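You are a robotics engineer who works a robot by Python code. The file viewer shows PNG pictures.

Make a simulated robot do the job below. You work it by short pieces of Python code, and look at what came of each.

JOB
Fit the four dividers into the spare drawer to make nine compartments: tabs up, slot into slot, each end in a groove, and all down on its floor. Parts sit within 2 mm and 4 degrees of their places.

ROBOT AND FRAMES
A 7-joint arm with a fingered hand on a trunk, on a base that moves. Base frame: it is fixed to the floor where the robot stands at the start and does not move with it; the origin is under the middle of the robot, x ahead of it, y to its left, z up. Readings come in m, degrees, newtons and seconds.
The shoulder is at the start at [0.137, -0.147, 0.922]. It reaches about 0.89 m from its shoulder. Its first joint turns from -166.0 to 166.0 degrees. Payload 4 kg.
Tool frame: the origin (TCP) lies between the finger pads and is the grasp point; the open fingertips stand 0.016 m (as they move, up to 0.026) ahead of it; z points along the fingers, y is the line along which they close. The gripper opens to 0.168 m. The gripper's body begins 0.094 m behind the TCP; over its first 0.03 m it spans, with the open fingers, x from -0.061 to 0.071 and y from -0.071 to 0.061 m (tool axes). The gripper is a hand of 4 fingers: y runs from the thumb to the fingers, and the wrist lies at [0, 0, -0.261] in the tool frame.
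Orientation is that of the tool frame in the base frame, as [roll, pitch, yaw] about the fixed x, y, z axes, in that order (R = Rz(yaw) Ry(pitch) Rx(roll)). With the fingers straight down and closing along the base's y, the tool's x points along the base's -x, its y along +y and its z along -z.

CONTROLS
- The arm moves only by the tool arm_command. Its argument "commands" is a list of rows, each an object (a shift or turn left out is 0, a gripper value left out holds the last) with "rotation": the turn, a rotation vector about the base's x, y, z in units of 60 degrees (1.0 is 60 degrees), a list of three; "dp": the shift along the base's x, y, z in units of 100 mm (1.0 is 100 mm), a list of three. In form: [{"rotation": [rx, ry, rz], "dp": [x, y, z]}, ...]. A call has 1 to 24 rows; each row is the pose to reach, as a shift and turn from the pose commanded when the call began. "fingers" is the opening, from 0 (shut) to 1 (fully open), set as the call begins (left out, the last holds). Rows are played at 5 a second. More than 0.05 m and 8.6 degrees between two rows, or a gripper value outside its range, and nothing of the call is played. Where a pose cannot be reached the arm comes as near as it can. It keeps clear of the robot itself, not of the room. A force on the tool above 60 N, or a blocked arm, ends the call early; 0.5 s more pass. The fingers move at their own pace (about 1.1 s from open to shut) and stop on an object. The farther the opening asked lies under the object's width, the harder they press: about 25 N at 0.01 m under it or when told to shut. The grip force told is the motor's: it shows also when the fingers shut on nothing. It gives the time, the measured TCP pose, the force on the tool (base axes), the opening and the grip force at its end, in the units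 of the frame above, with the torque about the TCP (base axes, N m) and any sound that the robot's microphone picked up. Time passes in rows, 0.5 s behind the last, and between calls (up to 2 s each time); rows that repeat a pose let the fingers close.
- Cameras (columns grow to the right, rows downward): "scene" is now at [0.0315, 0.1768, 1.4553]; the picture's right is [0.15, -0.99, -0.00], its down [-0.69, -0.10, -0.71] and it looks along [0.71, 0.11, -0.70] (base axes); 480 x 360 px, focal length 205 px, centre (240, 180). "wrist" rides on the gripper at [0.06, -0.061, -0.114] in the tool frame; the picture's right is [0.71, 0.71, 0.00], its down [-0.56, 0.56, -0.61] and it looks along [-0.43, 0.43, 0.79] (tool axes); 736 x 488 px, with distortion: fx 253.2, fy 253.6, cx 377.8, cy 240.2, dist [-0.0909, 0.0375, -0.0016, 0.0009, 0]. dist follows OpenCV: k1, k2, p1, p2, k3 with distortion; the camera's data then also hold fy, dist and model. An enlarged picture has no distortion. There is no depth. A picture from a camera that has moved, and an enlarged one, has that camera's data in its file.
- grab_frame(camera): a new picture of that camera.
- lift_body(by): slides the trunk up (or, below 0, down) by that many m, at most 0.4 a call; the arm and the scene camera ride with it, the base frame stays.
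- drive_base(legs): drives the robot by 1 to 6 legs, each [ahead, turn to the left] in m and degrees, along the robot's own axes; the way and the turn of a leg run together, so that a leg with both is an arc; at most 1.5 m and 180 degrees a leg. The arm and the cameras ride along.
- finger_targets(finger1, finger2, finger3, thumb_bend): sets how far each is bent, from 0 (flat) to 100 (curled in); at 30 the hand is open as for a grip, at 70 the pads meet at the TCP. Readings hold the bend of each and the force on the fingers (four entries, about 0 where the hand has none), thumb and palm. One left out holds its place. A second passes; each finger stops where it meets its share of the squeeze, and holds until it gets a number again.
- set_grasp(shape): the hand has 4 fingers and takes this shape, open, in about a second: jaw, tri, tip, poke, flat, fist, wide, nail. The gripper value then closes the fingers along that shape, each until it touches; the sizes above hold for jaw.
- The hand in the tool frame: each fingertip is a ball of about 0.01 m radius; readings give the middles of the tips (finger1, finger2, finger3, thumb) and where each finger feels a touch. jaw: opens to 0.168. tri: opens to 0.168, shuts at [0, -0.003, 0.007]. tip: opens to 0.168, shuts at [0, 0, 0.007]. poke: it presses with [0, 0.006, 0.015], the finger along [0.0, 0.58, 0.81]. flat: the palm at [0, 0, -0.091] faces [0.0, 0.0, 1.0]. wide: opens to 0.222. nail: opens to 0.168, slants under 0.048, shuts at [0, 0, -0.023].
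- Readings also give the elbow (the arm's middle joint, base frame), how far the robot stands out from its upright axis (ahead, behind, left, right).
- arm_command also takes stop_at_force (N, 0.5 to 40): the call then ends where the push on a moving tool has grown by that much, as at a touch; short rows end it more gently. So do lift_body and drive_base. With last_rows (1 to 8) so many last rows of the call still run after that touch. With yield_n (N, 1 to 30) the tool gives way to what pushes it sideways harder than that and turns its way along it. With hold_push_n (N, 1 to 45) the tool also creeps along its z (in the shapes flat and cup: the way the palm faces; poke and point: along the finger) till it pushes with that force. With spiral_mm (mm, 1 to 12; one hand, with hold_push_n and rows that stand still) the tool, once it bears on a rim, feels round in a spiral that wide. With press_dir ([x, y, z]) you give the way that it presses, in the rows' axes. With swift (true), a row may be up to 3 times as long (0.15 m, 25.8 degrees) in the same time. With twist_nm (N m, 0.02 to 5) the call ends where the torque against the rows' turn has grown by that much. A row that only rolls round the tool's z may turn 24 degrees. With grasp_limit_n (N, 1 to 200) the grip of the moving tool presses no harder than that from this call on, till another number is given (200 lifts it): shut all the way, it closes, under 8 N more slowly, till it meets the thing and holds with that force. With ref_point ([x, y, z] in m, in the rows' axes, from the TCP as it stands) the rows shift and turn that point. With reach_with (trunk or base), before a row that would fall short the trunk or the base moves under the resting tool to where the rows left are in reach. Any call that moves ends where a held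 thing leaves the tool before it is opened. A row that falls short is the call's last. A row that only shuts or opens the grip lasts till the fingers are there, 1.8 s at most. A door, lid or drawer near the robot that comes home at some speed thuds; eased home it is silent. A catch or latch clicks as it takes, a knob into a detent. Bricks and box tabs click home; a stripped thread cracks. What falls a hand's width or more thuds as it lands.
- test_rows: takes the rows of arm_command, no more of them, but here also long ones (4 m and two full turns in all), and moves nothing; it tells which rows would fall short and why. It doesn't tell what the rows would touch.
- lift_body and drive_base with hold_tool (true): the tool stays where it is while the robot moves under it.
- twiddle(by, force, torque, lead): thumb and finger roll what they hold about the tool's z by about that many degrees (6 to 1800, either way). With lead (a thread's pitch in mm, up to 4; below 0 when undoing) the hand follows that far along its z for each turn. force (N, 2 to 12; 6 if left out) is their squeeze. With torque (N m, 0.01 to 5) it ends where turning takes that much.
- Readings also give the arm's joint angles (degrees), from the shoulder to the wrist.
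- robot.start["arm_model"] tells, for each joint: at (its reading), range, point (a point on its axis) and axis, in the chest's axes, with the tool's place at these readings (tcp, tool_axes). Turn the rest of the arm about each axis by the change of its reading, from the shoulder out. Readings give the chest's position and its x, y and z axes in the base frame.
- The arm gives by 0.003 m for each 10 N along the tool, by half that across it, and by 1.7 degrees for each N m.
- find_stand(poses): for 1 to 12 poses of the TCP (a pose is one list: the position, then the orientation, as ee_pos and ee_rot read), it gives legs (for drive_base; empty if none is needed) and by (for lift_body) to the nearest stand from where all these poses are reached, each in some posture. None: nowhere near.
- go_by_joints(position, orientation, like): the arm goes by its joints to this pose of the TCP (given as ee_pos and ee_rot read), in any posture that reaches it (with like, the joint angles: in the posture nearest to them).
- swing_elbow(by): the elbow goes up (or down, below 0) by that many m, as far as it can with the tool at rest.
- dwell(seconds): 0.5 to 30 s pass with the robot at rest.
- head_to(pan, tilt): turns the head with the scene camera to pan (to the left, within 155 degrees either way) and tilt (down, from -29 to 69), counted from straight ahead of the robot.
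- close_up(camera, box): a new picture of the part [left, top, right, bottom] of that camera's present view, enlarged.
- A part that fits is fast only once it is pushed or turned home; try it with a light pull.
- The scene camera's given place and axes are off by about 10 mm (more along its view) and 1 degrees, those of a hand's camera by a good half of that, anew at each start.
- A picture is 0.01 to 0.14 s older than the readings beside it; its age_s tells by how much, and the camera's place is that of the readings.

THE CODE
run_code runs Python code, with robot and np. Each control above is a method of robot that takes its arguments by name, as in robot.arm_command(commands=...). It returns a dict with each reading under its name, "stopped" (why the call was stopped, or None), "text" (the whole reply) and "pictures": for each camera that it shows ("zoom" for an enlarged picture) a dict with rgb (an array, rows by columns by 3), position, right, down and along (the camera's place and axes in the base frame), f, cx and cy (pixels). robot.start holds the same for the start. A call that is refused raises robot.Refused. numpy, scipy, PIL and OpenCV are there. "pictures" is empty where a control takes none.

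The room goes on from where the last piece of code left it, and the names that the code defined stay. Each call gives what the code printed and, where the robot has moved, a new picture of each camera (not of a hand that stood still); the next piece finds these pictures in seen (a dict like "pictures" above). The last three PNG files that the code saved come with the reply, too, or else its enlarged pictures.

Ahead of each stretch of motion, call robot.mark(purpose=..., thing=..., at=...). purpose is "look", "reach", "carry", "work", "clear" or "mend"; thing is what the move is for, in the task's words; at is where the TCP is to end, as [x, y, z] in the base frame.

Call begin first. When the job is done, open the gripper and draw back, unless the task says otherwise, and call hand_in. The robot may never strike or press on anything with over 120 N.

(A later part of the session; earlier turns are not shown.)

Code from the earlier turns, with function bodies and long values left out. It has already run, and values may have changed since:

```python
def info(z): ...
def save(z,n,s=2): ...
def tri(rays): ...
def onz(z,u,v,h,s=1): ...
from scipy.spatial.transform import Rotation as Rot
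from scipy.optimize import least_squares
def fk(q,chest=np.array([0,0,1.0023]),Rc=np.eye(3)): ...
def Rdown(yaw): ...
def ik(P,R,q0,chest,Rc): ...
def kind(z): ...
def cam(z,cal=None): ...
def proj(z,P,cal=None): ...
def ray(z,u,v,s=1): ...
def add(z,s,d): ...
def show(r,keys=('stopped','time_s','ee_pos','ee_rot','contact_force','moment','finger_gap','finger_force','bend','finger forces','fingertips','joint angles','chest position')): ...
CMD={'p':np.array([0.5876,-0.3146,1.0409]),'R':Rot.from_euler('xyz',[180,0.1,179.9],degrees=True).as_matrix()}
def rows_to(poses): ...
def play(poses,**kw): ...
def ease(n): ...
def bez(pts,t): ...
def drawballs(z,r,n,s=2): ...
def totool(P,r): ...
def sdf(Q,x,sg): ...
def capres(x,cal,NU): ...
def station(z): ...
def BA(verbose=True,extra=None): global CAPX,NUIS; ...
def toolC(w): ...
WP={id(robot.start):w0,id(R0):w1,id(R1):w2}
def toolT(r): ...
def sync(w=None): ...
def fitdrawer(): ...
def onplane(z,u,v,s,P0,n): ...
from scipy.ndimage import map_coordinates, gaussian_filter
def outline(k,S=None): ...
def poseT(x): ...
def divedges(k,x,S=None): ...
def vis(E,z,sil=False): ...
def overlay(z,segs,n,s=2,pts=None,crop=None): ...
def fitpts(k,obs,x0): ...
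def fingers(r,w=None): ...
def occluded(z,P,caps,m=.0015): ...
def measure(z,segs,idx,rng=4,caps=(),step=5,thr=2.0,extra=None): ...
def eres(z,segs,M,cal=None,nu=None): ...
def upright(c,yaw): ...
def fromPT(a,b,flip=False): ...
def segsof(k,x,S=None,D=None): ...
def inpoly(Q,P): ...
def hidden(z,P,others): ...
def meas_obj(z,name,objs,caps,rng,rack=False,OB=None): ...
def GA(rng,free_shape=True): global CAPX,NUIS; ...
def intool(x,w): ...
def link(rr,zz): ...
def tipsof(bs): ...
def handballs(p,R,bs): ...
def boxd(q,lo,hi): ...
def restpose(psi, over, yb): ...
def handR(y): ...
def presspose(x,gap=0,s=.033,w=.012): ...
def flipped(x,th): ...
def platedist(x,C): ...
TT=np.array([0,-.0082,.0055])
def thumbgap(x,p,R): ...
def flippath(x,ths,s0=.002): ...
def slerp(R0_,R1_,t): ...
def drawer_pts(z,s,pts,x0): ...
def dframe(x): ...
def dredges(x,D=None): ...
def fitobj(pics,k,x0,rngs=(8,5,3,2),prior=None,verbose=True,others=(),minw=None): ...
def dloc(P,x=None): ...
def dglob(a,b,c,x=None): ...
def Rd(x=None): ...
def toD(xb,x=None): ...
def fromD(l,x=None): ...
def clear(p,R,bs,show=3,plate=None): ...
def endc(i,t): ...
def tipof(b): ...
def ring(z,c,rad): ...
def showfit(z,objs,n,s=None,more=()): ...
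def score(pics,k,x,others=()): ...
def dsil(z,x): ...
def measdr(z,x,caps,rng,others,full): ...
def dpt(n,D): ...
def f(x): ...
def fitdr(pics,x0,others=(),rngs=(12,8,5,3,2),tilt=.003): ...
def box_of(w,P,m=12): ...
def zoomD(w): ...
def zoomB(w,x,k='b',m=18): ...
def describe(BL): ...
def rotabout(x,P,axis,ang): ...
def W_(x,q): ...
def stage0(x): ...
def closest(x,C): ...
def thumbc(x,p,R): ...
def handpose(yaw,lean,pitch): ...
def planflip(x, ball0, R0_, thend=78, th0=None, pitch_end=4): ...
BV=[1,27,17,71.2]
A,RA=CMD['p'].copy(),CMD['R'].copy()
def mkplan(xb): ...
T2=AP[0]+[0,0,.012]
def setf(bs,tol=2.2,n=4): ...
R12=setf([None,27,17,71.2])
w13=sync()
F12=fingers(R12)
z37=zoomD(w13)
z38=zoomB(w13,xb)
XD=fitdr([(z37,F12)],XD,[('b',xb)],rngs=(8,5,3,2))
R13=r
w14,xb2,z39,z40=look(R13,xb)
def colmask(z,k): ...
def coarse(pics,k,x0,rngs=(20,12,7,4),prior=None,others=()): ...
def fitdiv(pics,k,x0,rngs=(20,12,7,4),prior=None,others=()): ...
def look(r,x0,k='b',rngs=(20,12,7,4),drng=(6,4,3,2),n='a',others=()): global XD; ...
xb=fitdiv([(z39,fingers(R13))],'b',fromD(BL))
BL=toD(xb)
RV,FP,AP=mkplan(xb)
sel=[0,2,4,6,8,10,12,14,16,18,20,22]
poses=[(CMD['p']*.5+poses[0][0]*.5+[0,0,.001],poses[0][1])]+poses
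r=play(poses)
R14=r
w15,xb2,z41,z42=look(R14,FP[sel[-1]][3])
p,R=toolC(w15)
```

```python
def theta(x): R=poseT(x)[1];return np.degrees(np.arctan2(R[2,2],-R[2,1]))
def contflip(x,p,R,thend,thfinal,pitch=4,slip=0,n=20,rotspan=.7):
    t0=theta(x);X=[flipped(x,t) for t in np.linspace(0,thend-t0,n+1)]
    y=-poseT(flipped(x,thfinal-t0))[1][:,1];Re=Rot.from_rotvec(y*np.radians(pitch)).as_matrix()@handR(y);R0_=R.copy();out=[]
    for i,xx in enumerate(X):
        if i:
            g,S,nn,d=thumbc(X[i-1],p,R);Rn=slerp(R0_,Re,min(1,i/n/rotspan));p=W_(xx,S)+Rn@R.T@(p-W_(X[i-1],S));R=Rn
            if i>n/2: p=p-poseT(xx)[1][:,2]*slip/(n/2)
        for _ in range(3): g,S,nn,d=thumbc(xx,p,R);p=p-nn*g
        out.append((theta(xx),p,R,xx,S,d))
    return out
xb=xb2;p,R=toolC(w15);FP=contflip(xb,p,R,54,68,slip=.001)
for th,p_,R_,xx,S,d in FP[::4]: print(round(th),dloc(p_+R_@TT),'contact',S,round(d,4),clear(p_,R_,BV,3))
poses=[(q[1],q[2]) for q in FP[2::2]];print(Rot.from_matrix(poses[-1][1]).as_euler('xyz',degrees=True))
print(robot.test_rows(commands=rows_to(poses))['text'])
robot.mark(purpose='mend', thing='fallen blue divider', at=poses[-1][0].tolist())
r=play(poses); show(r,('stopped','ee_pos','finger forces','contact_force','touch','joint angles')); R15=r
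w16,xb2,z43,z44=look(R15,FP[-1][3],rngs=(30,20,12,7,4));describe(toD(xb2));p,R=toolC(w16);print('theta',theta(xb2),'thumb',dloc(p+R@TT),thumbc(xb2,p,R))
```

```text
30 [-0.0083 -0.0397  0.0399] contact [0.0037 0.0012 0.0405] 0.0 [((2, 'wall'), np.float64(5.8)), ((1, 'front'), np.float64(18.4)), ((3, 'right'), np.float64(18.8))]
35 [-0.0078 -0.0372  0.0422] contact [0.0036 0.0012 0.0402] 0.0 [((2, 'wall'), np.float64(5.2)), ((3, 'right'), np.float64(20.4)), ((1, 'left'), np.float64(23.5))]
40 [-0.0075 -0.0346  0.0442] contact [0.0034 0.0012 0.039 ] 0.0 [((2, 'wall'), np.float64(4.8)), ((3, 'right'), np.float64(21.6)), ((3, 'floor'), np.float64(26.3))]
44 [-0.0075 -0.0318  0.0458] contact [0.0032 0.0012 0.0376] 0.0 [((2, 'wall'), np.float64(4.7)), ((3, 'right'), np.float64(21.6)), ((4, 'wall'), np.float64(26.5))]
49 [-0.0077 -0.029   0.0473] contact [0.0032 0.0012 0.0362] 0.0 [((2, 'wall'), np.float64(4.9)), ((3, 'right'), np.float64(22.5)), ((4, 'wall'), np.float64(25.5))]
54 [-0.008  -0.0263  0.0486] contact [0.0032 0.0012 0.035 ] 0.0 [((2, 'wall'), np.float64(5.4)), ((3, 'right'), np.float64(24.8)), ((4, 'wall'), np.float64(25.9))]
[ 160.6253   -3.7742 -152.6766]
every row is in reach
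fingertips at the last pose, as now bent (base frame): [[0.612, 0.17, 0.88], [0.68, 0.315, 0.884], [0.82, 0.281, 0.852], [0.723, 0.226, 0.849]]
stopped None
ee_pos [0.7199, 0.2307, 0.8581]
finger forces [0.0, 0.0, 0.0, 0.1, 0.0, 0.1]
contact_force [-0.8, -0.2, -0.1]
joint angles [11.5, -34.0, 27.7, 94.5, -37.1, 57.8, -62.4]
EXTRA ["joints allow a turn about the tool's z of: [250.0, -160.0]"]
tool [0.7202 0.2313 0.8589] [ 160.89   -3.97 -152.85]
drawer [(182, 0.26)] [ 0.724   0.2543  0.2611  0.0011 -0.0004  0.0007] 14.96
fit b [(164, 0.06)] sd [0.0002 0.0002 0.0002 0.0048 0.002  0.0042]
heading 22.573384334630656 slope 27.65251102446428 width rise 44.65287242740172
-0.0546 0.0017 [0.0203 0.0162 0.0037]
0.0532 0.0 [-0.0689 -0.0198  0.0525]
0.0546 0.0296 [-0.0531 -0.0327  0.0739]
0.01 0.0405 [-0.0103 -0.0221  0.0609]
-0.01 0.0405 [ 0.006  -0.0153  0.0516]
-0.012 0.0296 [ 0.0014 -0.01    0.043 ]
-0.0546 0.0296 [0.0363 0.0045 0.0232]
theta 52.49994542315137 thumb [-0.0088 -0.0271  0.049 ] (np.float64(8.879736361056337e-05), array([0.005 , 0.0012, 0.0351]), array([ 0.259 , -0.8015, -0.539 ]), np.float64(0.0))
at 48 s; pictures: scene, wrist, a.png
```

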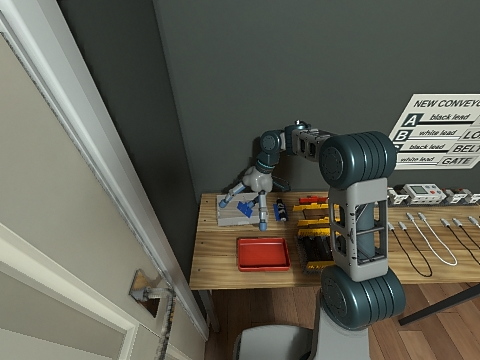

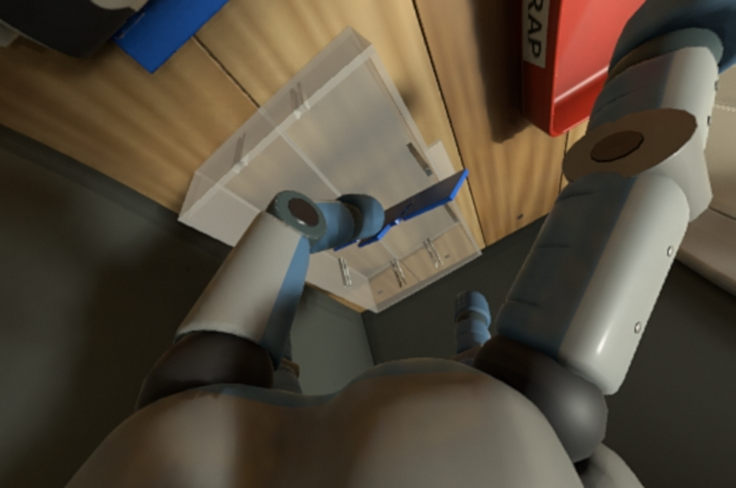

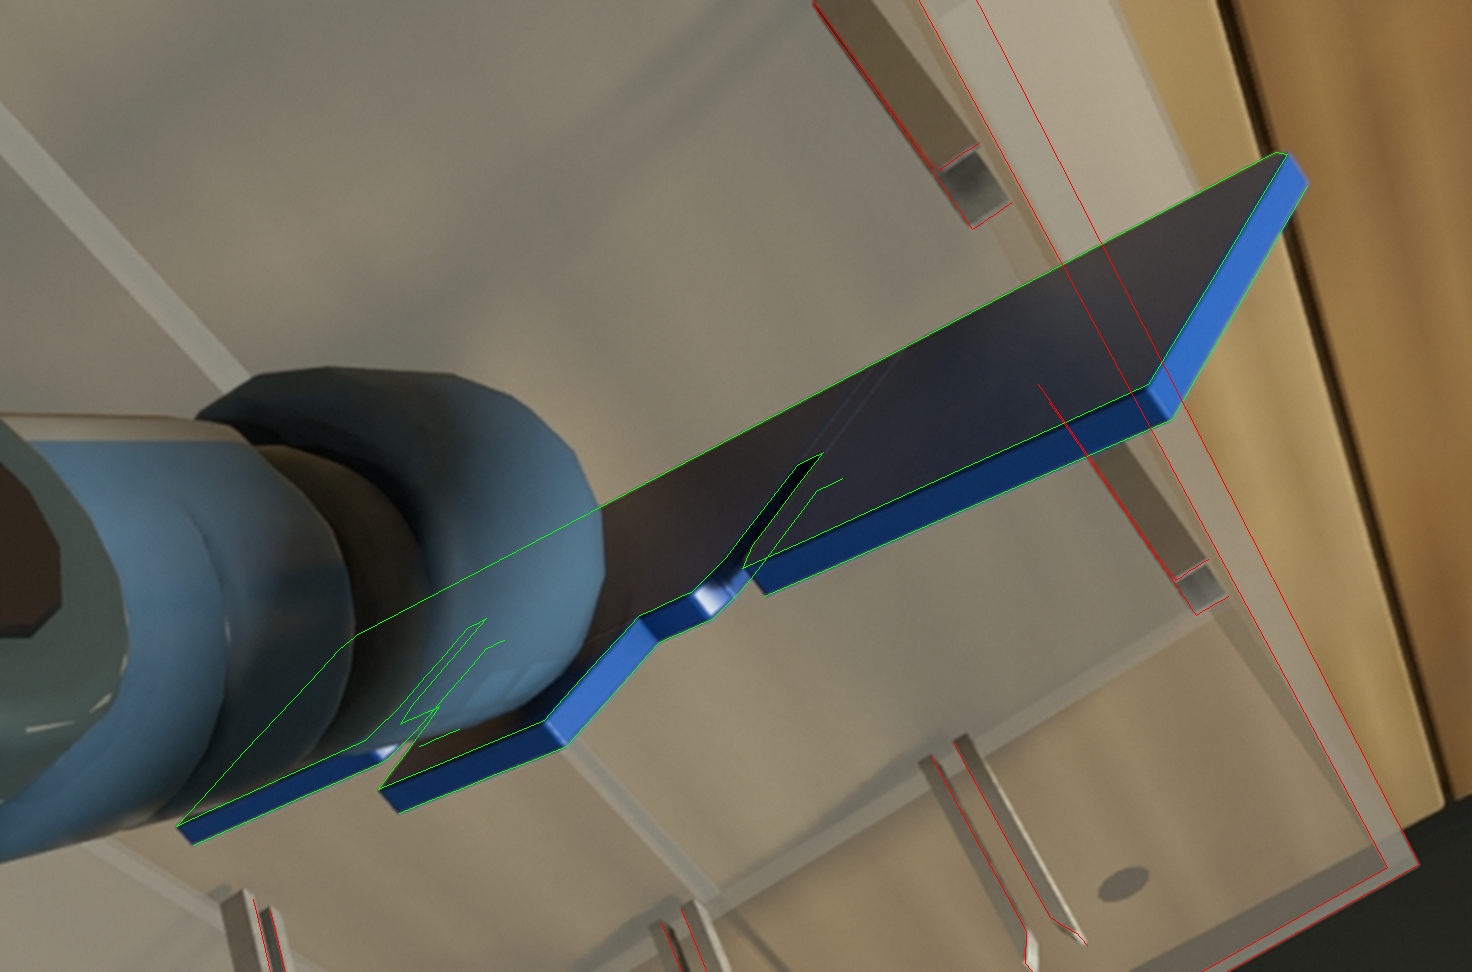

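```python
xb=xb2;p,R=toolC(w16);FP=contflip(xb,p,R,70,68,slip=.004,n=16)
poses=[]
for i,(th,p_,R_,xx,S,d) in enumerate(FP):
    if i and i%2==0:
        p_=p_-poseT(xx)[1][:,0]*.003*max(0,i/8-1);poses.append((p_,R_));print(round(th),dloc(p_+R_@TT),'contact',thumbc(xx,p_,R_)[:2],clear(p_,R_,BV,3))
robot.mark(purpose='mend', thing='fallen blue divider', at=poses[-1][0].tolist())
r=play(poses); show(r,('stopped','ee_pos','finger forces','contact_force','touch')); R16=r
w17,xb2,z45,z46=look(R16,FP[-1][3],rngs=(30,20,12,7,4));describe(toD(xb2));p,R=toolC(w17);print('theta',theta(xb2),'thumb',dloc(p+R@TT),thumbc(xb2,p,R));print('normal in tool',R.T@poseT(xb2)[1][:,1])
```

```text
55 [-0.0089 -0.0259  0.0497] contact (np.float64(-3.469446951953614e-18), array([0.0049, 0.0012, 0.0347])) [((2, 'wall'), np.float64(6.4)), ((3, 'right'), np.float64(26.2)), ((4, 'wall'), np.float64(26.5))]
57 [-0.0089 -0.0248  0.0504] contact (np.float64(6.938893903907228e-18), array([0.0049, 0.0012, 0.0344])) [((2, 'wall'), np.float64(6.7)), ((4, 'wall'), np.float64(26.5)), ((3, 'right'), np.float64(27.3))]
59 [-0.009  -0.0236  0.051 ] contact (np.float64(0.0), array([0.0049, 0.0012, 0.034 ])) [((2, 'wall'), np.float64(7.0)), ((4, 'wall'), np.float64(26.5)), ((3, 'right'), np.float64(28.3))]
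61 [-0.0092 -0.0224  0.0515] contact (np.float64(-5.204170427930421e-18), array([0.0048, 0.0012, 0.0337])) [((2, 'wall'), np.float64(7.3)), ((4, 'wall'), np.float64(26.5)), ((3, 'right'), np.float64(29.3))]
63 [-0.0093 -0.0208  0.0509] contact (np.float64(-8.673617379884035e-18), array([0.0041, 0.0012, 0.0323])) [((2, 'wall'), np.float64(7.7)), ((4, 'wall'), np.float64(26.6)), ((3, 'right'), np.float64(29.5))]
66 [-0.0094 -0.0192  0.0502] contact (np.float64(-1.0408340855860843e-17), array([0.0033, 0.0012, 0.031 ])) [((2, 'wall'), np.float64(8.0)), ((4, 'wall'), np.float64(26.7)), ((3, 'right'), np.float64(29.8))]
68 [-0.0095 -0.0177  0.0495] contact (np.float64(2.6020852139652106e-17), array([0.0025, 0.0012, 0.0296])) [((2, 'wall'), np.float64(8.2)), ((4, 'wall'), np.float64(27.0)), ((3, 'right'), np.float64(30.0))]
70 [-0.0097 -0.0162  0.0486] contact (np.float64(-3.122502256758253e-17), array([0.0018, 0.0012, 0.0283])) [((2, 'wall'), np.float64(8.5)), ((4, 'wall'), np.float64(27.2)), ((2, 'back'), np.float64(30.0))]
stopped None
ee_pos [0.7168, 0.2426, 0.8577]
finger forces [0.0, 0.0, 0.0, 0.0, 0.0, 0.1]
contact_force [0.8, 0.2, 0.1]
EXTRA ["joints allow a turn about the tool's z of: [250.0, -160.0]"]
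tool [0.7155 0.2414 0.8575] [ 160.39   -3.77 -151.69]
drawer [(171, 0.19)] [0.7231 0.2533 0.2615 0.     0.0002 0.0006] 14.98
fit b [(191, 0.32)] sd [0.0001 0.0001 0.0002 0.0032 0.0033 0.003 ]
heading 22.883241934335118 slope 27.777658713204143 width rise 57.24776814877039
-0.0546 0.0017 [0.0197 0.017  0.0036]
0.0532 0.0 [-0.0691 -0.0199  0.0524]
0.0546 0.0296 [-0.0546 -0.0238  0.0779]
0.01 0.0405 [-0.0124 -0.0097  0.0663]
-0.01 0.0405 [ 0.0039 -0.0028  0.057 ]
-0.012 0.0296 [-0.0003 -0.0009  0.0469]
-0.0546 0.0296 [0.0345 0.0138 0.027 ]
theta 71.87501866758484 thumb [-0.0096 -0.0153  0.0486] (np.float64(0.00021302126112014014), array([0.0014, 0.0012, 0.0277]), array([ 0.469 , -0.8392, -0.2752]), np.float64(0.0))
normal in tool [-0.033  -0.9973 -0.0649]
at 50 s; pictures: scene, wrist, a.png
```

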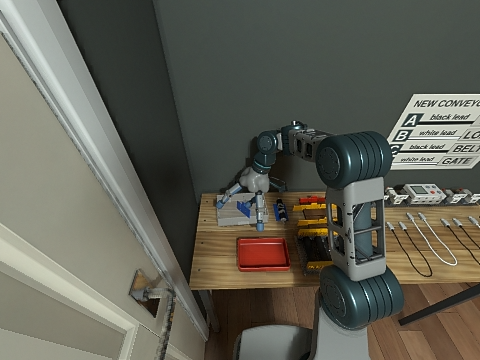

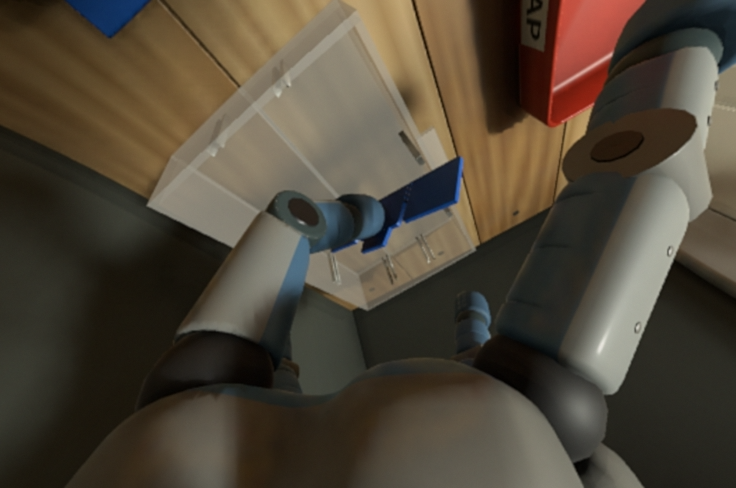

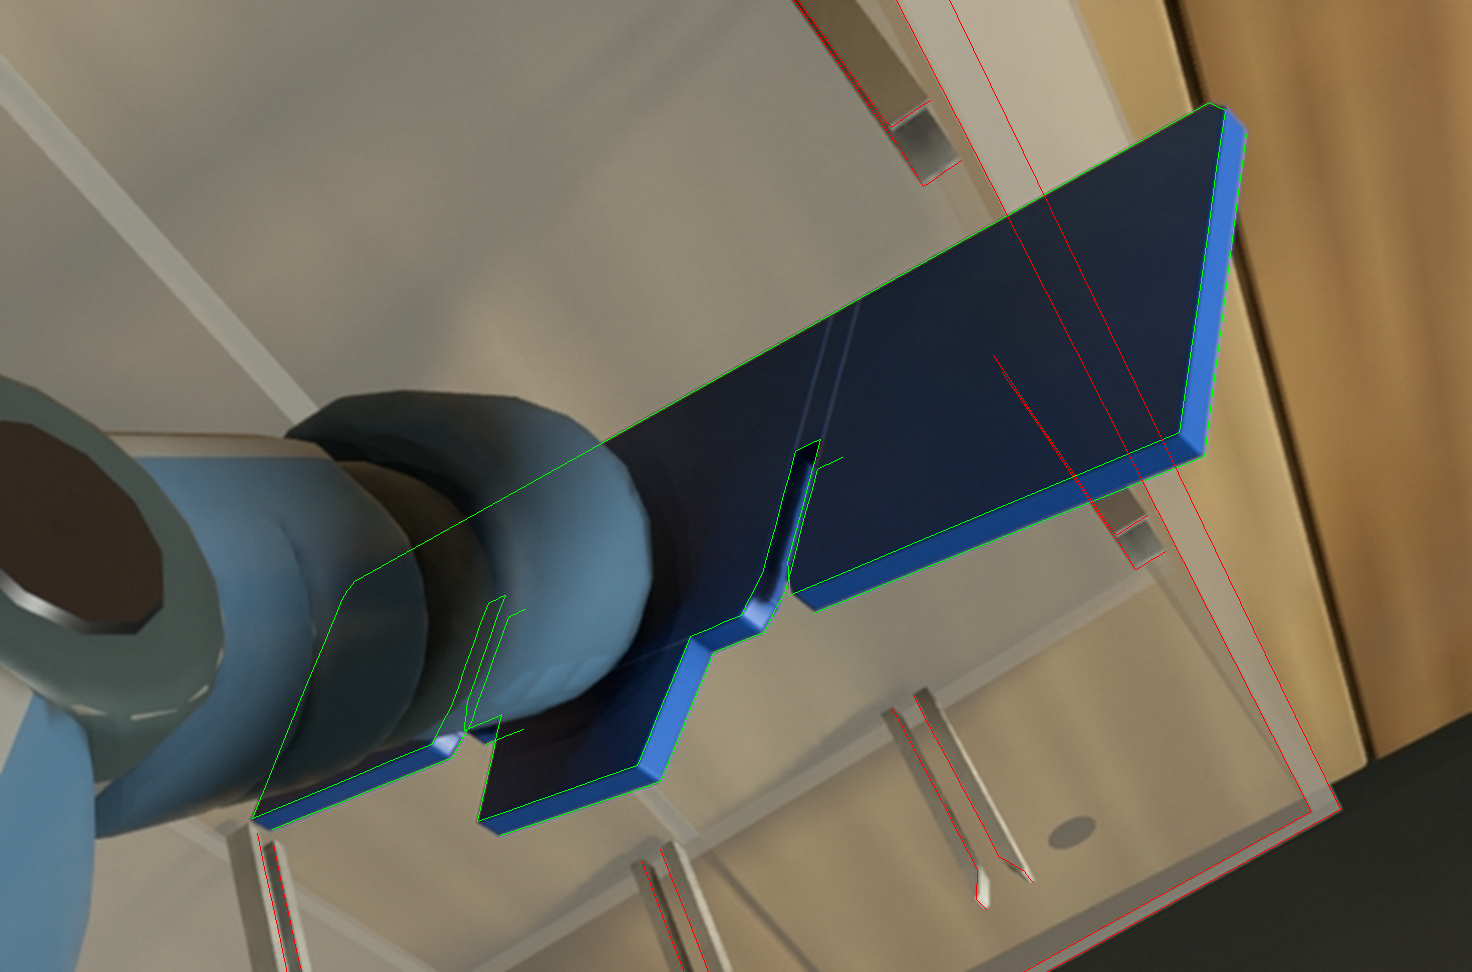

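```python
xb=xb2
robot.mark(purpose='mend', thing='fallen blue divider', at=CMD['p'].tolist())
r=robot.finger_targets(finger2=77); show(r,('bend','finger forces','fingertips'))
r=robot.dwell(seconds=2); show(r,('bend','finger forces','fingertips','touch','finger_force','contact_force')); R17=r
w18,xb2,z47,z48=look(R17,xb,rngs=(40,30,20,12,7,4));describe(toD(xb2));p,R=toolC(w18)
def inhand(x,w,r):
    p,R=toolC(w);q,Q=poseT(x);m=(np.array(r['fingertips'][1])+r['fingertips'][3])/2
    print('pinch point on divider',((p+R@m)-q)@Q,'| length axis in tool',R.T@Q[:,0],'normal in tool',R.T@Q[:,1])
inhand(xb2,w18,R17)
```

```text
bend [1.0, 49.0, 17.0, 71.0]
finger forces [0.1, 0.0, 0.0, 0.0, 0.1, 0.0]
fingertips [[0.1257, 0.0004, -0.0154], [0.0011, 0.0512, 0.0141], [-0.1115, -0.0002, -0.003], [-0.0004, -0.0084, 0.0061]]
EXTRA ['mean force: [-0.01, -0.1, -0.01]']
bend [1.0, 73.0, 17.0, 70.0]
finger forces [0.0, 5.9, 0.0, 0.0, 5.9, 0.0]
fingertips [[0.1257, 0.0004, -0.0154], [-0.0002, 0.0043, 0.0003], [-0.1115, -0.0002, -0.003], [-0.0003, -0.0108, 0.0065]]
touch [None, [-0.0001, -0.0016, 0.0032], None, [0.0, -0.0053, 0.0046]]
finger_force 5.1
contact_force [-0.3, 0.2, 0.2]
EXTRA ['mean force: [-0.03, 0.07, 0.01]', 'touch: [-, [-0.0001, -0.0016, 0.0032], -, [0.0, -0.0053, 0.0046]]']
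tool [0.7156 0.2415 0.8573] [ 160.4    -3.77 -151.7 ]
drawer [(163, 0.2)] [ 0.7231  0.2533  0.2616 -0.      0.0001  0.0005] 14.99
fit b [(106, 0.33)] sd [0.0039 0.0031 0.0017 0.1307 0.0656 0.1003]
heading 50.36481014181538 slope 33.751313155679235 width rise 25.345653336522194
-0.0546 0.0017 [-0.0297  0.0275  0.0113]
0.0532 0.0 [-0.0883 -0.041   0.0705]
0.0546 0.0296 [-0.0641 -0.0515  0.0839]
0.01 0.0405 [-0.0312 -0.0265  0.0638]
-0.01 0.0405 [-0.0207 -0.0138  0.0527]
-0.012 0.0296 [-0.0288 -0.0089  0.0469]
-0.0546 0.0296 [-0.0062  0.0184  0.0232]
pinch point on divider [-0.0176 -0.0003  0.0485] | length axis in tool [ 0.6984 -0.3007 -0.6494] normal in tool [ 0.0231 -0.8975  0.4405]
at 53 s; pictures: scene, wrist, a.png
```

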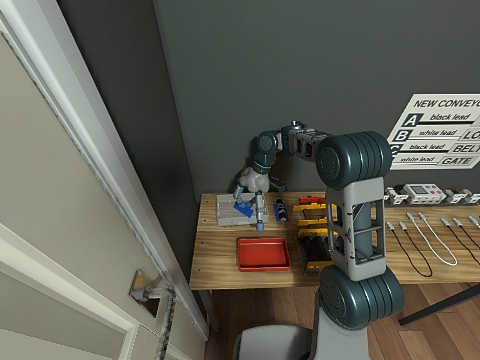

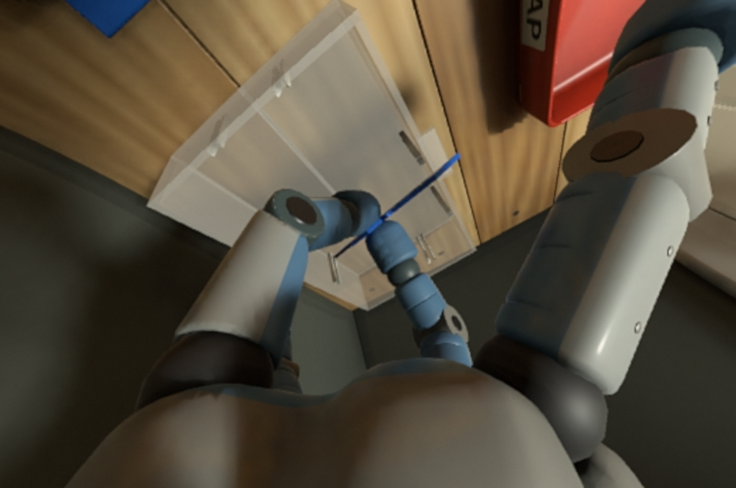

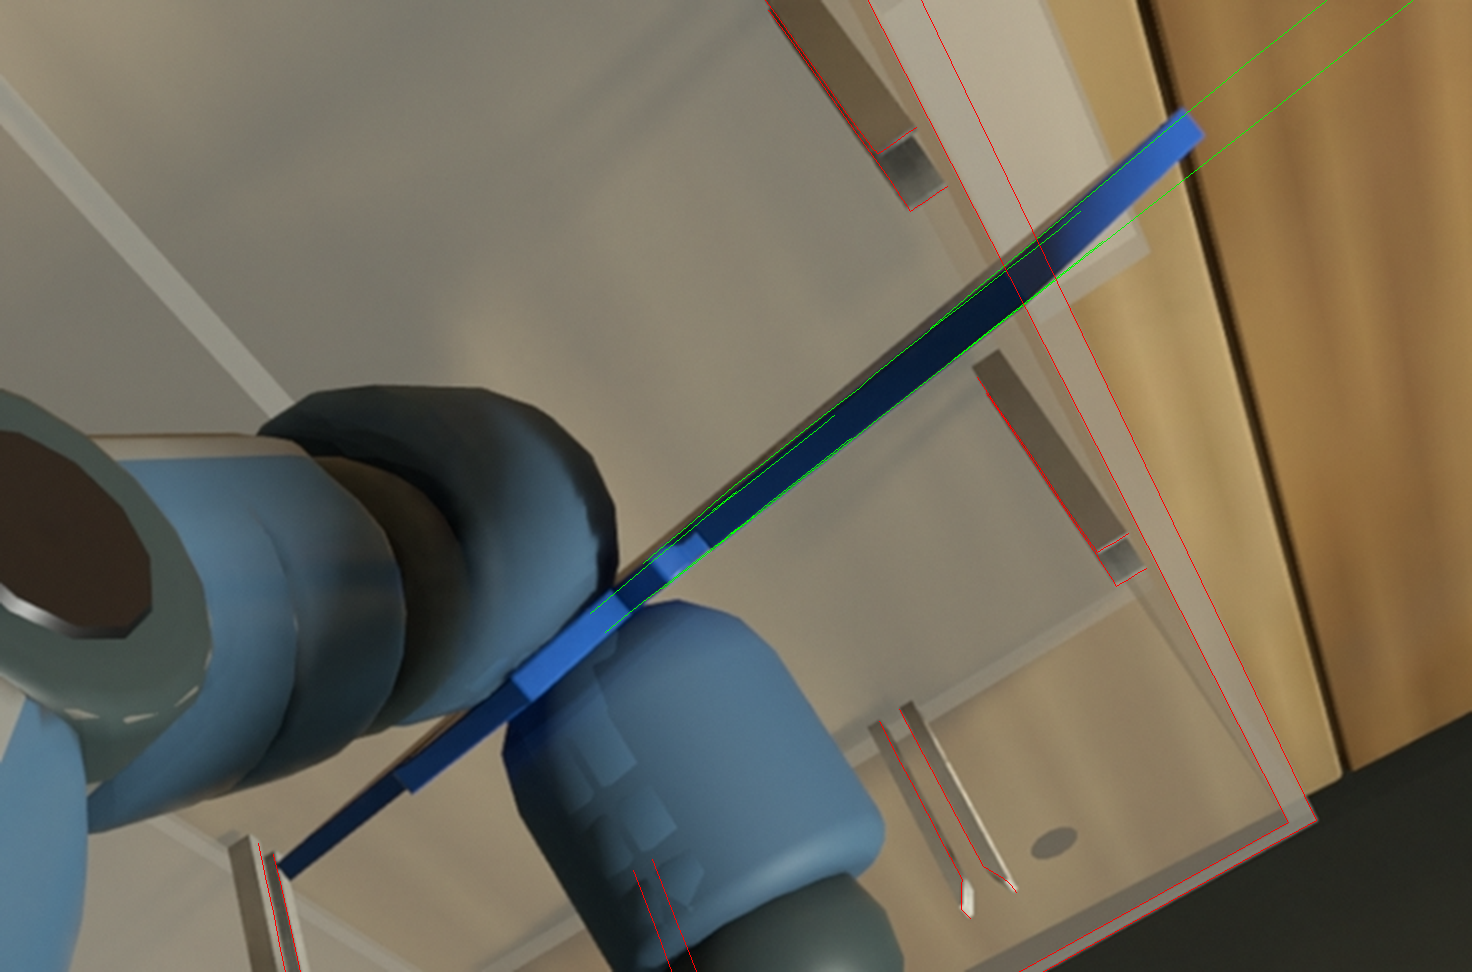

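```python
r=robot.finger_targets(finger2=71.2,thumb_bend=71.2); show(r,('bend','finger forces','fingertips','touch','finger_force','contact_force')); R18=r
def held_guess(w,r,s=0.0014,wd=.0277,ang=23.5,sg=1):
    p,R=toolC(w);a,b=np.array(r['fingertips'][1]),np.array(r['fingertips'][3]);y=(b-a)/np.linalg.norm(b-a)*sg
    x=np.array([np.cos(np.radians(ang)),0,-np.sin(np.radians(ang))])*sg;x=x-y*(x@y);x/=np.linalg.norm(x);Q=R@np.c_[x,y,np.cross(x,y)]
    return np.r_[p+R@((a+b)/2)-Q@[s,0,wd],Rot.from_matrix(Q).as_rotvec()]
w19=sync();x0=held_guess(w19,r);F=fingers(r,w19)
z49=zoomB(w19,xb);r_=robot.close_up(camera='scene', box=[212,184,276,232]); z50=r_['pictures']['zoom']
showfit(z49,[('b',x0)],'a');showfit(z50,[('b',x0)],'b')
```

```text
bend [1.0, 69.0, 17.0, 70.0]
finger forces [0.0, 3.6, 0.0, 0.0, 3.7, 0.0]
fingertips [[0.1257, 0.0004, -0.0154], [-0.0006, 0.0122, 0.0056], [-0.1115, -0.0002, -0.003], [-0.0002, -0.0043, 0.0051]]
touch [None, [-0.0002, 0.0051, 0.0057], None, [0.0001, 0.0034, 0.0052]]
finger_force 4.0
contact_force [-0.1, 0.5, 0.7]
EXTRA ['mean force: [-0.16, 0.05, 0.19]', 'touch: [-, [-0.0002, 0.0051, 0.0057], -, [0.0001, 0.0034, 0.0052]]']
tool [0.7156 0.2415 0.8573] [ 160.4    -3.77 -151.7 ]
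at 54 s; pictures: scene, wrist, a.png, b.png
```

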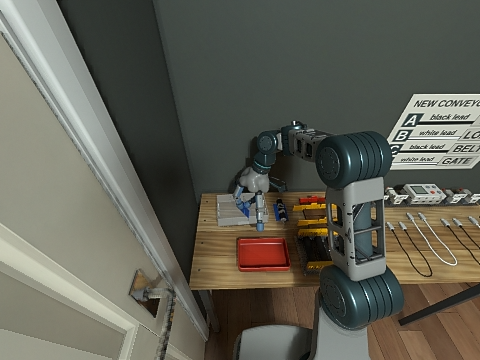

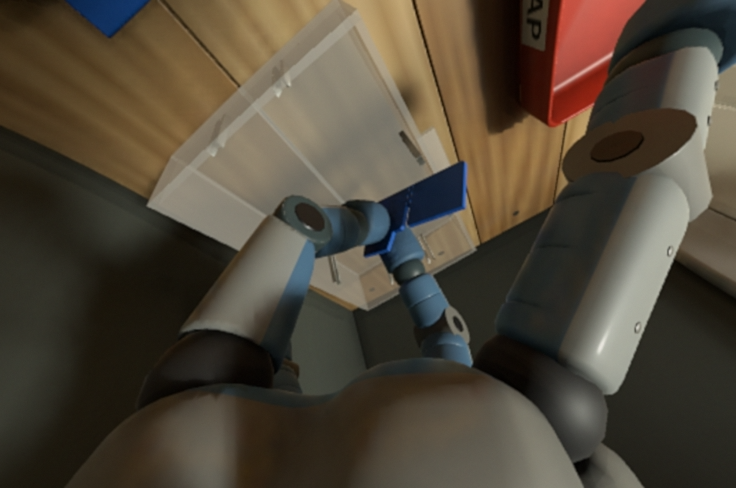

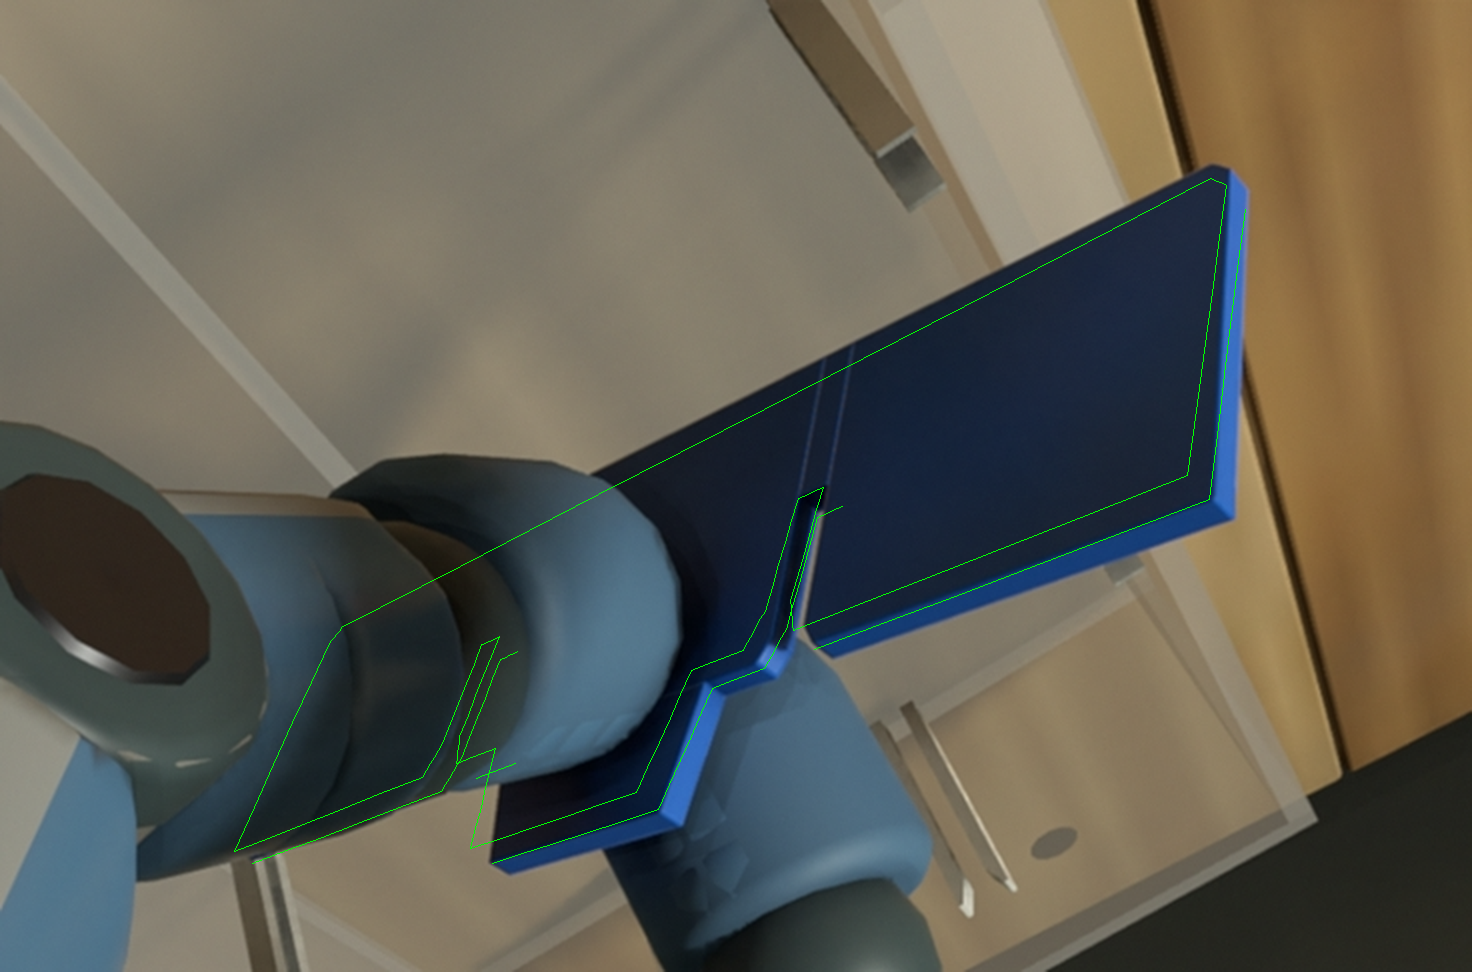

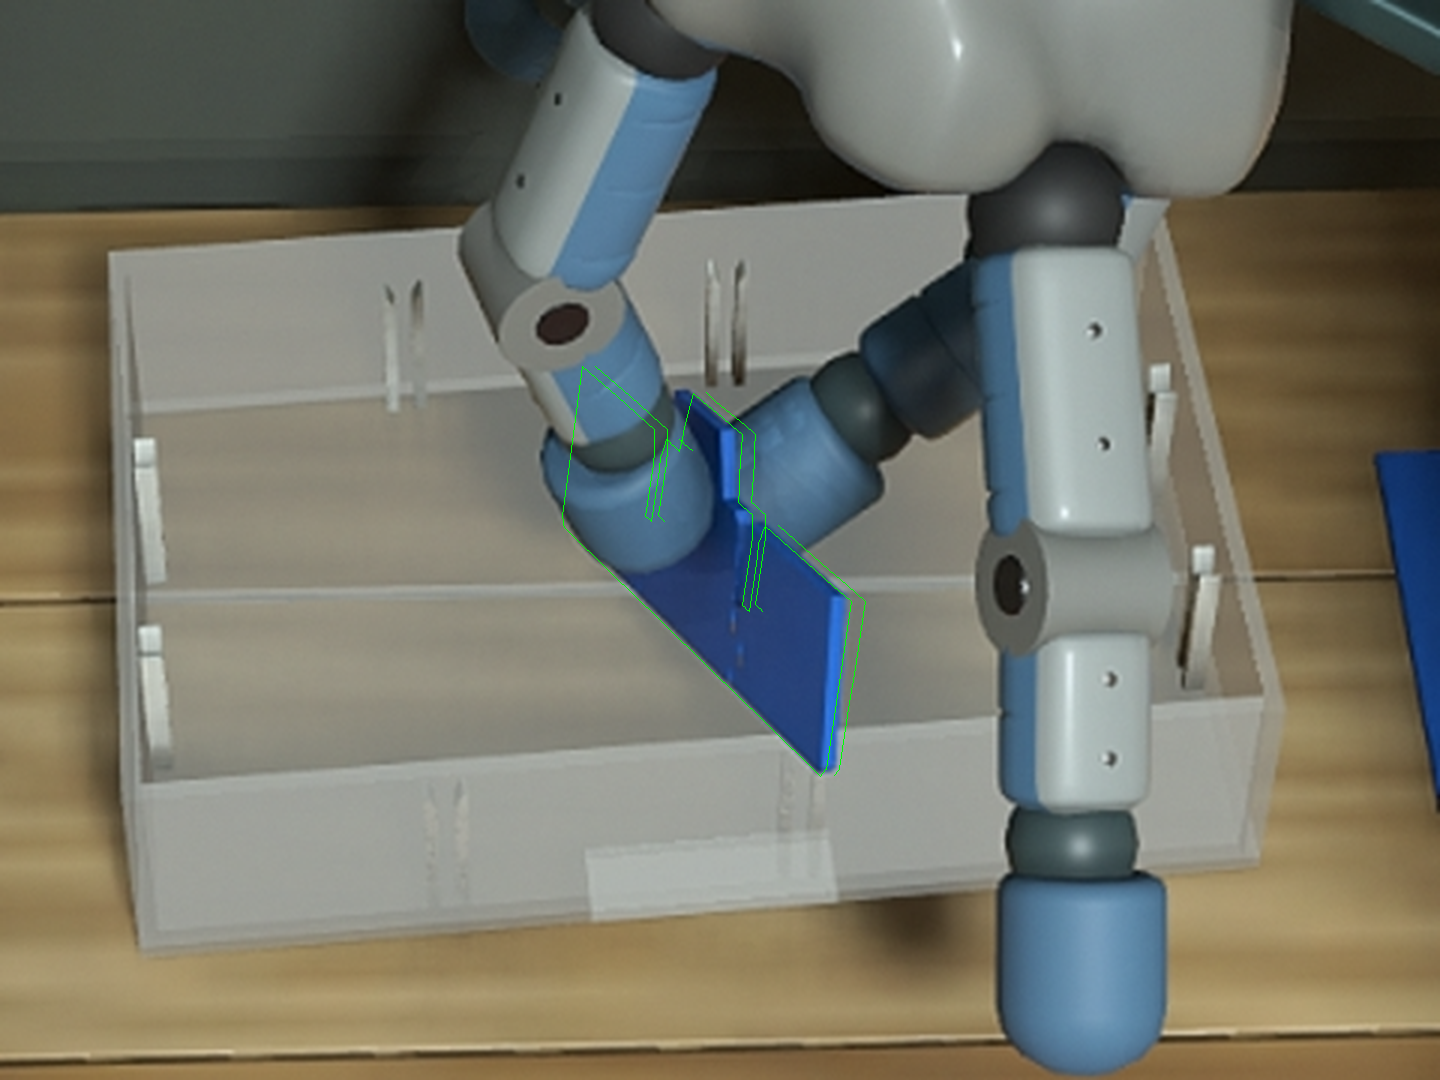

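```python
r=robot.dwell(seconds=1); show(r,('bend','finger forces','fingertips','touch','finger_force')); R19=r
w20=sync();WP[id(r)]=w20;F=fingers(r);z51=zoomB(w20,x0)
xb=fitdiv([(z51,F)],'b',held_guess(w20,r),rngs=(20,14,10,7,4));describe(toD(xb));inhand(xb,w20,r);print(theta(xb))
showfit(z51,[('b',xb),('d',XD)],'a')
```

```text
bend [1.0, 69.0, 17.0, 70.0]
finger forces [0.0, 3.6, 0.0, 0.1, 3.7, 0.0]
fingertips [[0.1257, 0.0004, -0.0154], [0.0003, 0.0114, 0.0058], [-0.1115, -0.0002, -0.003], [-0.0002, -0.0043, 0.0051]]
touch [None, [0.0002, 0.0051, 0.0063], None, [-0.0001, 0.0028, 0.0054]]
finger_force 3.6
EXTRA ['mean force: [0.15, -0.15, -0.04]', 'touch: [-, [0.0002, 0.0051, 0.0063], -, [-0.0001, 0.0028, 0.0054]]']
tool [0.7156 0.2415 0.8572] [ 160.4    -3.77 -151.7 ]
fit b [(192, 0.27)] sd [0.0001 0.0001 0.0001 0.0026 0.0023 0.0028]
heading 20.703035261163674 slope 26.942949988236744 width rise 58.3427739303406
-0.0546 0.0017 [0.0214 0.0164 0.0057]
0.0532 0.0 [-0.0694 -0.0173  0.053 ]
0.0546 0.0296 [-0.0555 -0.0215  0.0788]
0.01 0.0405 [-0.0127 -0.0088  0.0679]
-0.01 0.0405 [ 0.004  -0.0025  0.0589]
-0.012 0.0296 [ 0.0001 -0.0005  0.0486]
-0.0546 0.0296 [0.0356 0.013  0.0293]
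pinch point on divider [0.0009 0.0002 0.0272] | length axis in tool [ 0.9118  0.0242 -0.4099] normal in tool [-0.0066 -0.9973 -0.0736]
72.6943411461627
at 55 s; pictures: scene, wrist, a.png
```

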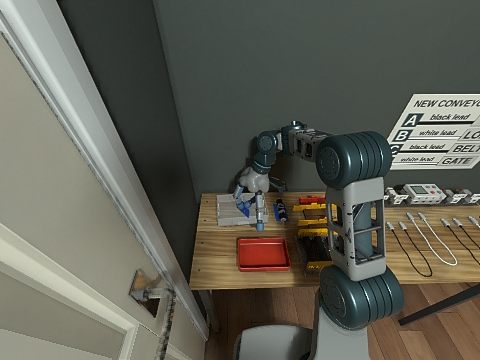

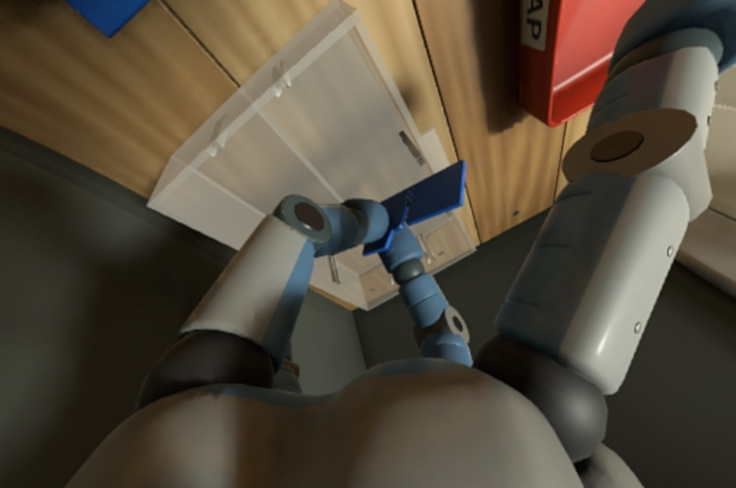

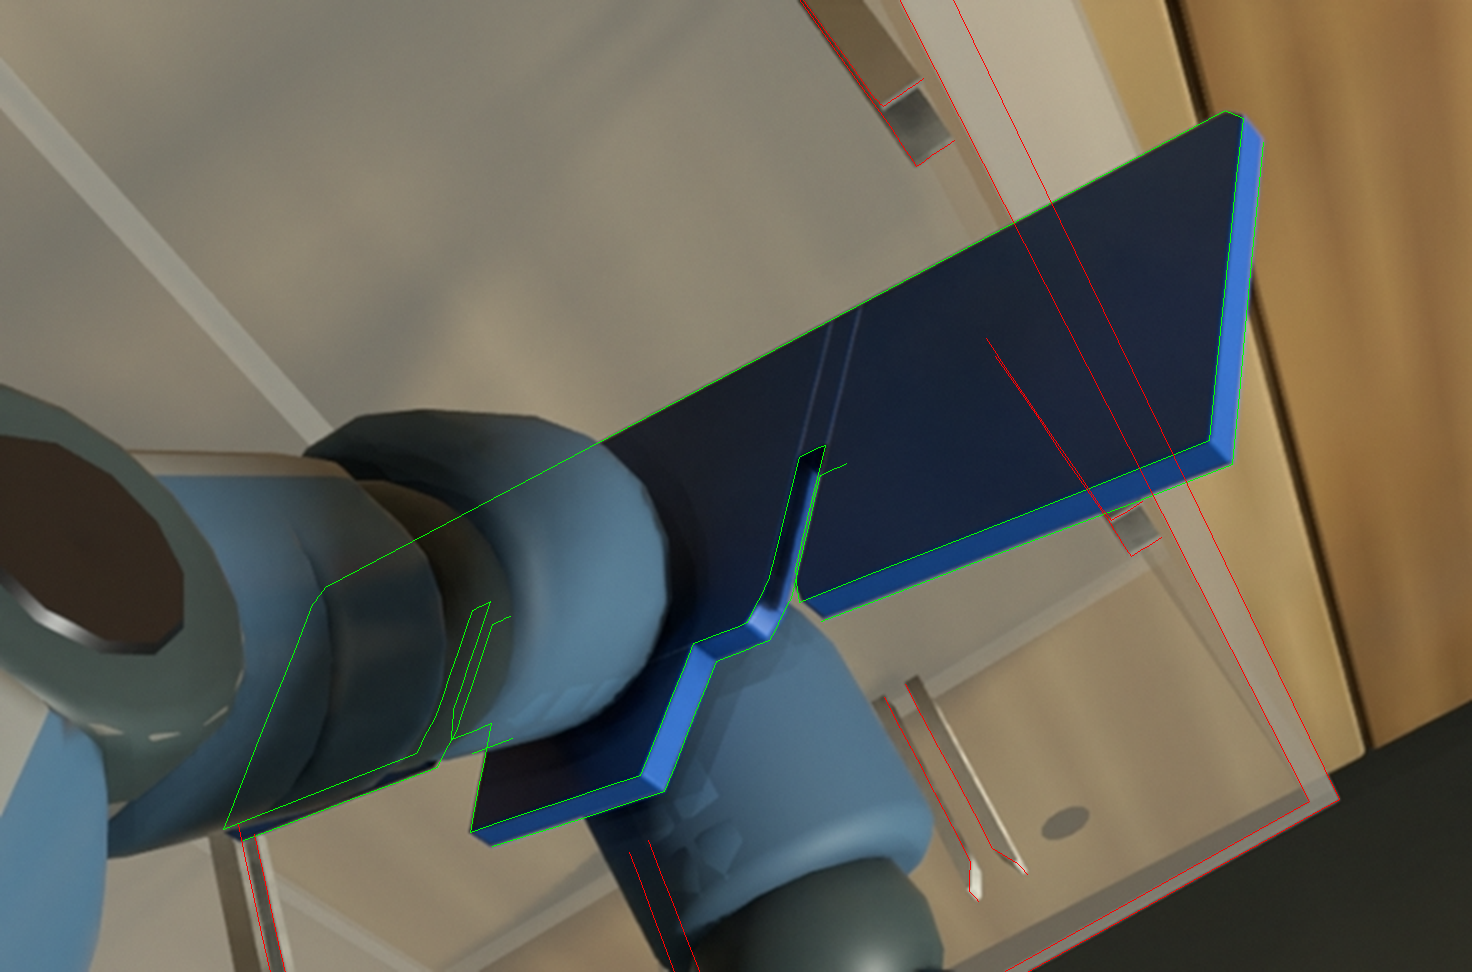

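```python
WP[id(R18)]=w19
xa=fitdiv([(z49,fingers(R18))],'b',xb,rngs=(10,7,4))
for x_,w_ in ((xa,w19),(xb,w20)):
    q,Q=intool(x_,w_);print(q+Q@[0,0,.0272],Rot.from_matrix(Q).as_euler('xyz',degrees=True))
print(R18['time_s'],R19['time_s'])
```

```text
fit b [(190, 0.29)] sd [0.0001 0.0001 0.0001 0.0028 0.0028 0.0032]
[-0.0007  0.0042  0.0053] [-171.3014   24.0059    3.1113]
[-0.0008  0.0038  0.0059] [-175.3737   24.2001    1.5193]
54.4 55.4
at 55 s; pictures: none, as the robot has not moved
```

```python
r=robot.dwell(seconds=.5);show(r,('bend','fingertips','finger forces','ee_pos','ee_rot','force'));print(r['text'])
xo=xb.copy()
w,xb,zb,zd=look(r,xb,rngs=(7,4))
describe(toD(xo));describe(toD(xb));inhand(xb,w,r)
s=robot.grab_frame(camera='scene')['pictures']['scene'];zs=zoomD(s);save(zs,'b',2);save(w,'c',1.5)
```

```text
bend [1.0, 69.0, 17.0, 70.0]
fingertips [[0.1257, 0.0004, -0.0154], [0.0003, 0.0114, 0.0058], [-0.1115, -0.0002, -0.003], [-0.0002, -0.0043, 0.0051]]
finger forces [0.0, 3.7, 0.0, 0.0, 3.6, 0.1]
ee_pos [0.7168, 0.2427, 0.8576]
ee_rot [160.3, -3.8, -151.7]
EXTRA ['mean force: [-0.2, -0.1, -0.14]', 'touch: [-, [0.0006, 0.0049, 0.0061], -, [0.0007, 0.0039, 0.0049]]']
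time_s: 55.9
ee_pos: [0.7168, 0.2427, 0.8576]
ee_rot: [160.3, -3.8, -151.7]
contact_force: [0.5, 0.1, -0.7]
mean force: [-0.2, -0.1, -0.14]
moment: [0.0, 0.0, -0.02]
finger_gap: 0.1124
finger_force: 3.9
shape: fingers
bend: [1.0, 69.0, 17.0, 70.0]
finger forces: [0.0, 3.7, 0.0, 0.0, 3.6, 0.1]
fingertips: [[0.1257, 0.0004, -0.0154], [0.0003, 0.0114, 0.0058], [-0.1115, -0.0002, -0.003], [-0.0002, -0.0043, 0.0051]]
touch: [-, [0.0006, 0.0049, 0.0061], -, [0.0007, 0.0039, 0.0049]]
joint angles: [10.6, -34.1, 28.1, 94.1, -37.7, 57.5, -62.0]
elbow: [0.5623, 0.0306, 1.214]
trunk travel left (down, up): [-0.486, 0.104]
robot x, y, heading: [0.1985, 0.0021, 0.1]
stands out: [0.633, 0.255, 0.309, 0.267]
chest position: [0.1974, -0.0004, 1.0016]
chest axes: [[1.0, 0.0, -0.0001], [0.0, 1.0, -0.0001], [0.0001, 0.0001, 1.0]]
head pan, tilt: [8.6, 44.5]
tool [0.7156 0.2415 0.8573] [ 160.4    -3.77 -151.7 ]
drawer [(160, 0.17)] [0.7231 0.2532 0.2616 0.     0.     0.0008] 14.99
fit b [(187, 0.27)] sd [0.0001 0.0001 0.0001 0.0028 0.0024 0.003 ]
heading 20.70171024244939 slope 26.925533205109648 width rise 58.36134914785559
-0.0546 0.0017 [0.0214 0.0165 0.0056]
0.0532 0.0 [-0.0694 -0.0173  0.053 ]
0.0546 0.0296 [-0.0555 -0.0214  0.0788]
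0.01 0.0405 [-0.0127 -0.0087  0.0679]
-0.01 0.0405 [ 0.004  -0.0025  0.0588]
-0.012 0.0296 [ 0.0001 -0.0005  0.0486]
-0.0546 0.0296 [0.0356 0.013  0.0293]
heading 20.67941090294916 slope 26.90459092788207 width rise 58.38750129229415
-0.0546 0.0017 [0.0215 0.0164 0.0056]
0.0532 0.0 [-0.0694 -0.0173  0.053 ]
0.0546 0.0296 [-0.0555 -0.0214  0.0788]
0.01 0.0405 [-0.0126 -0.0087  0.0679]
-0.01 0.0405 [ 0.004  -0.0025  0.0589]
-0.012 0.0296 [ 0.0001 -0.0005  0.0486]
-0.0546 0.0296 [0.0357 0.013  0.0293]
pinch point on divider [0.0009 0.0002 0.0272] | length axis in tool [ 0.912   0.0243 -0.4096] normal in tool [-0.0066 -0.9973 -0.0738]
at 56 s; pictures: scene, wrist, a.png, b.png, c.png
```

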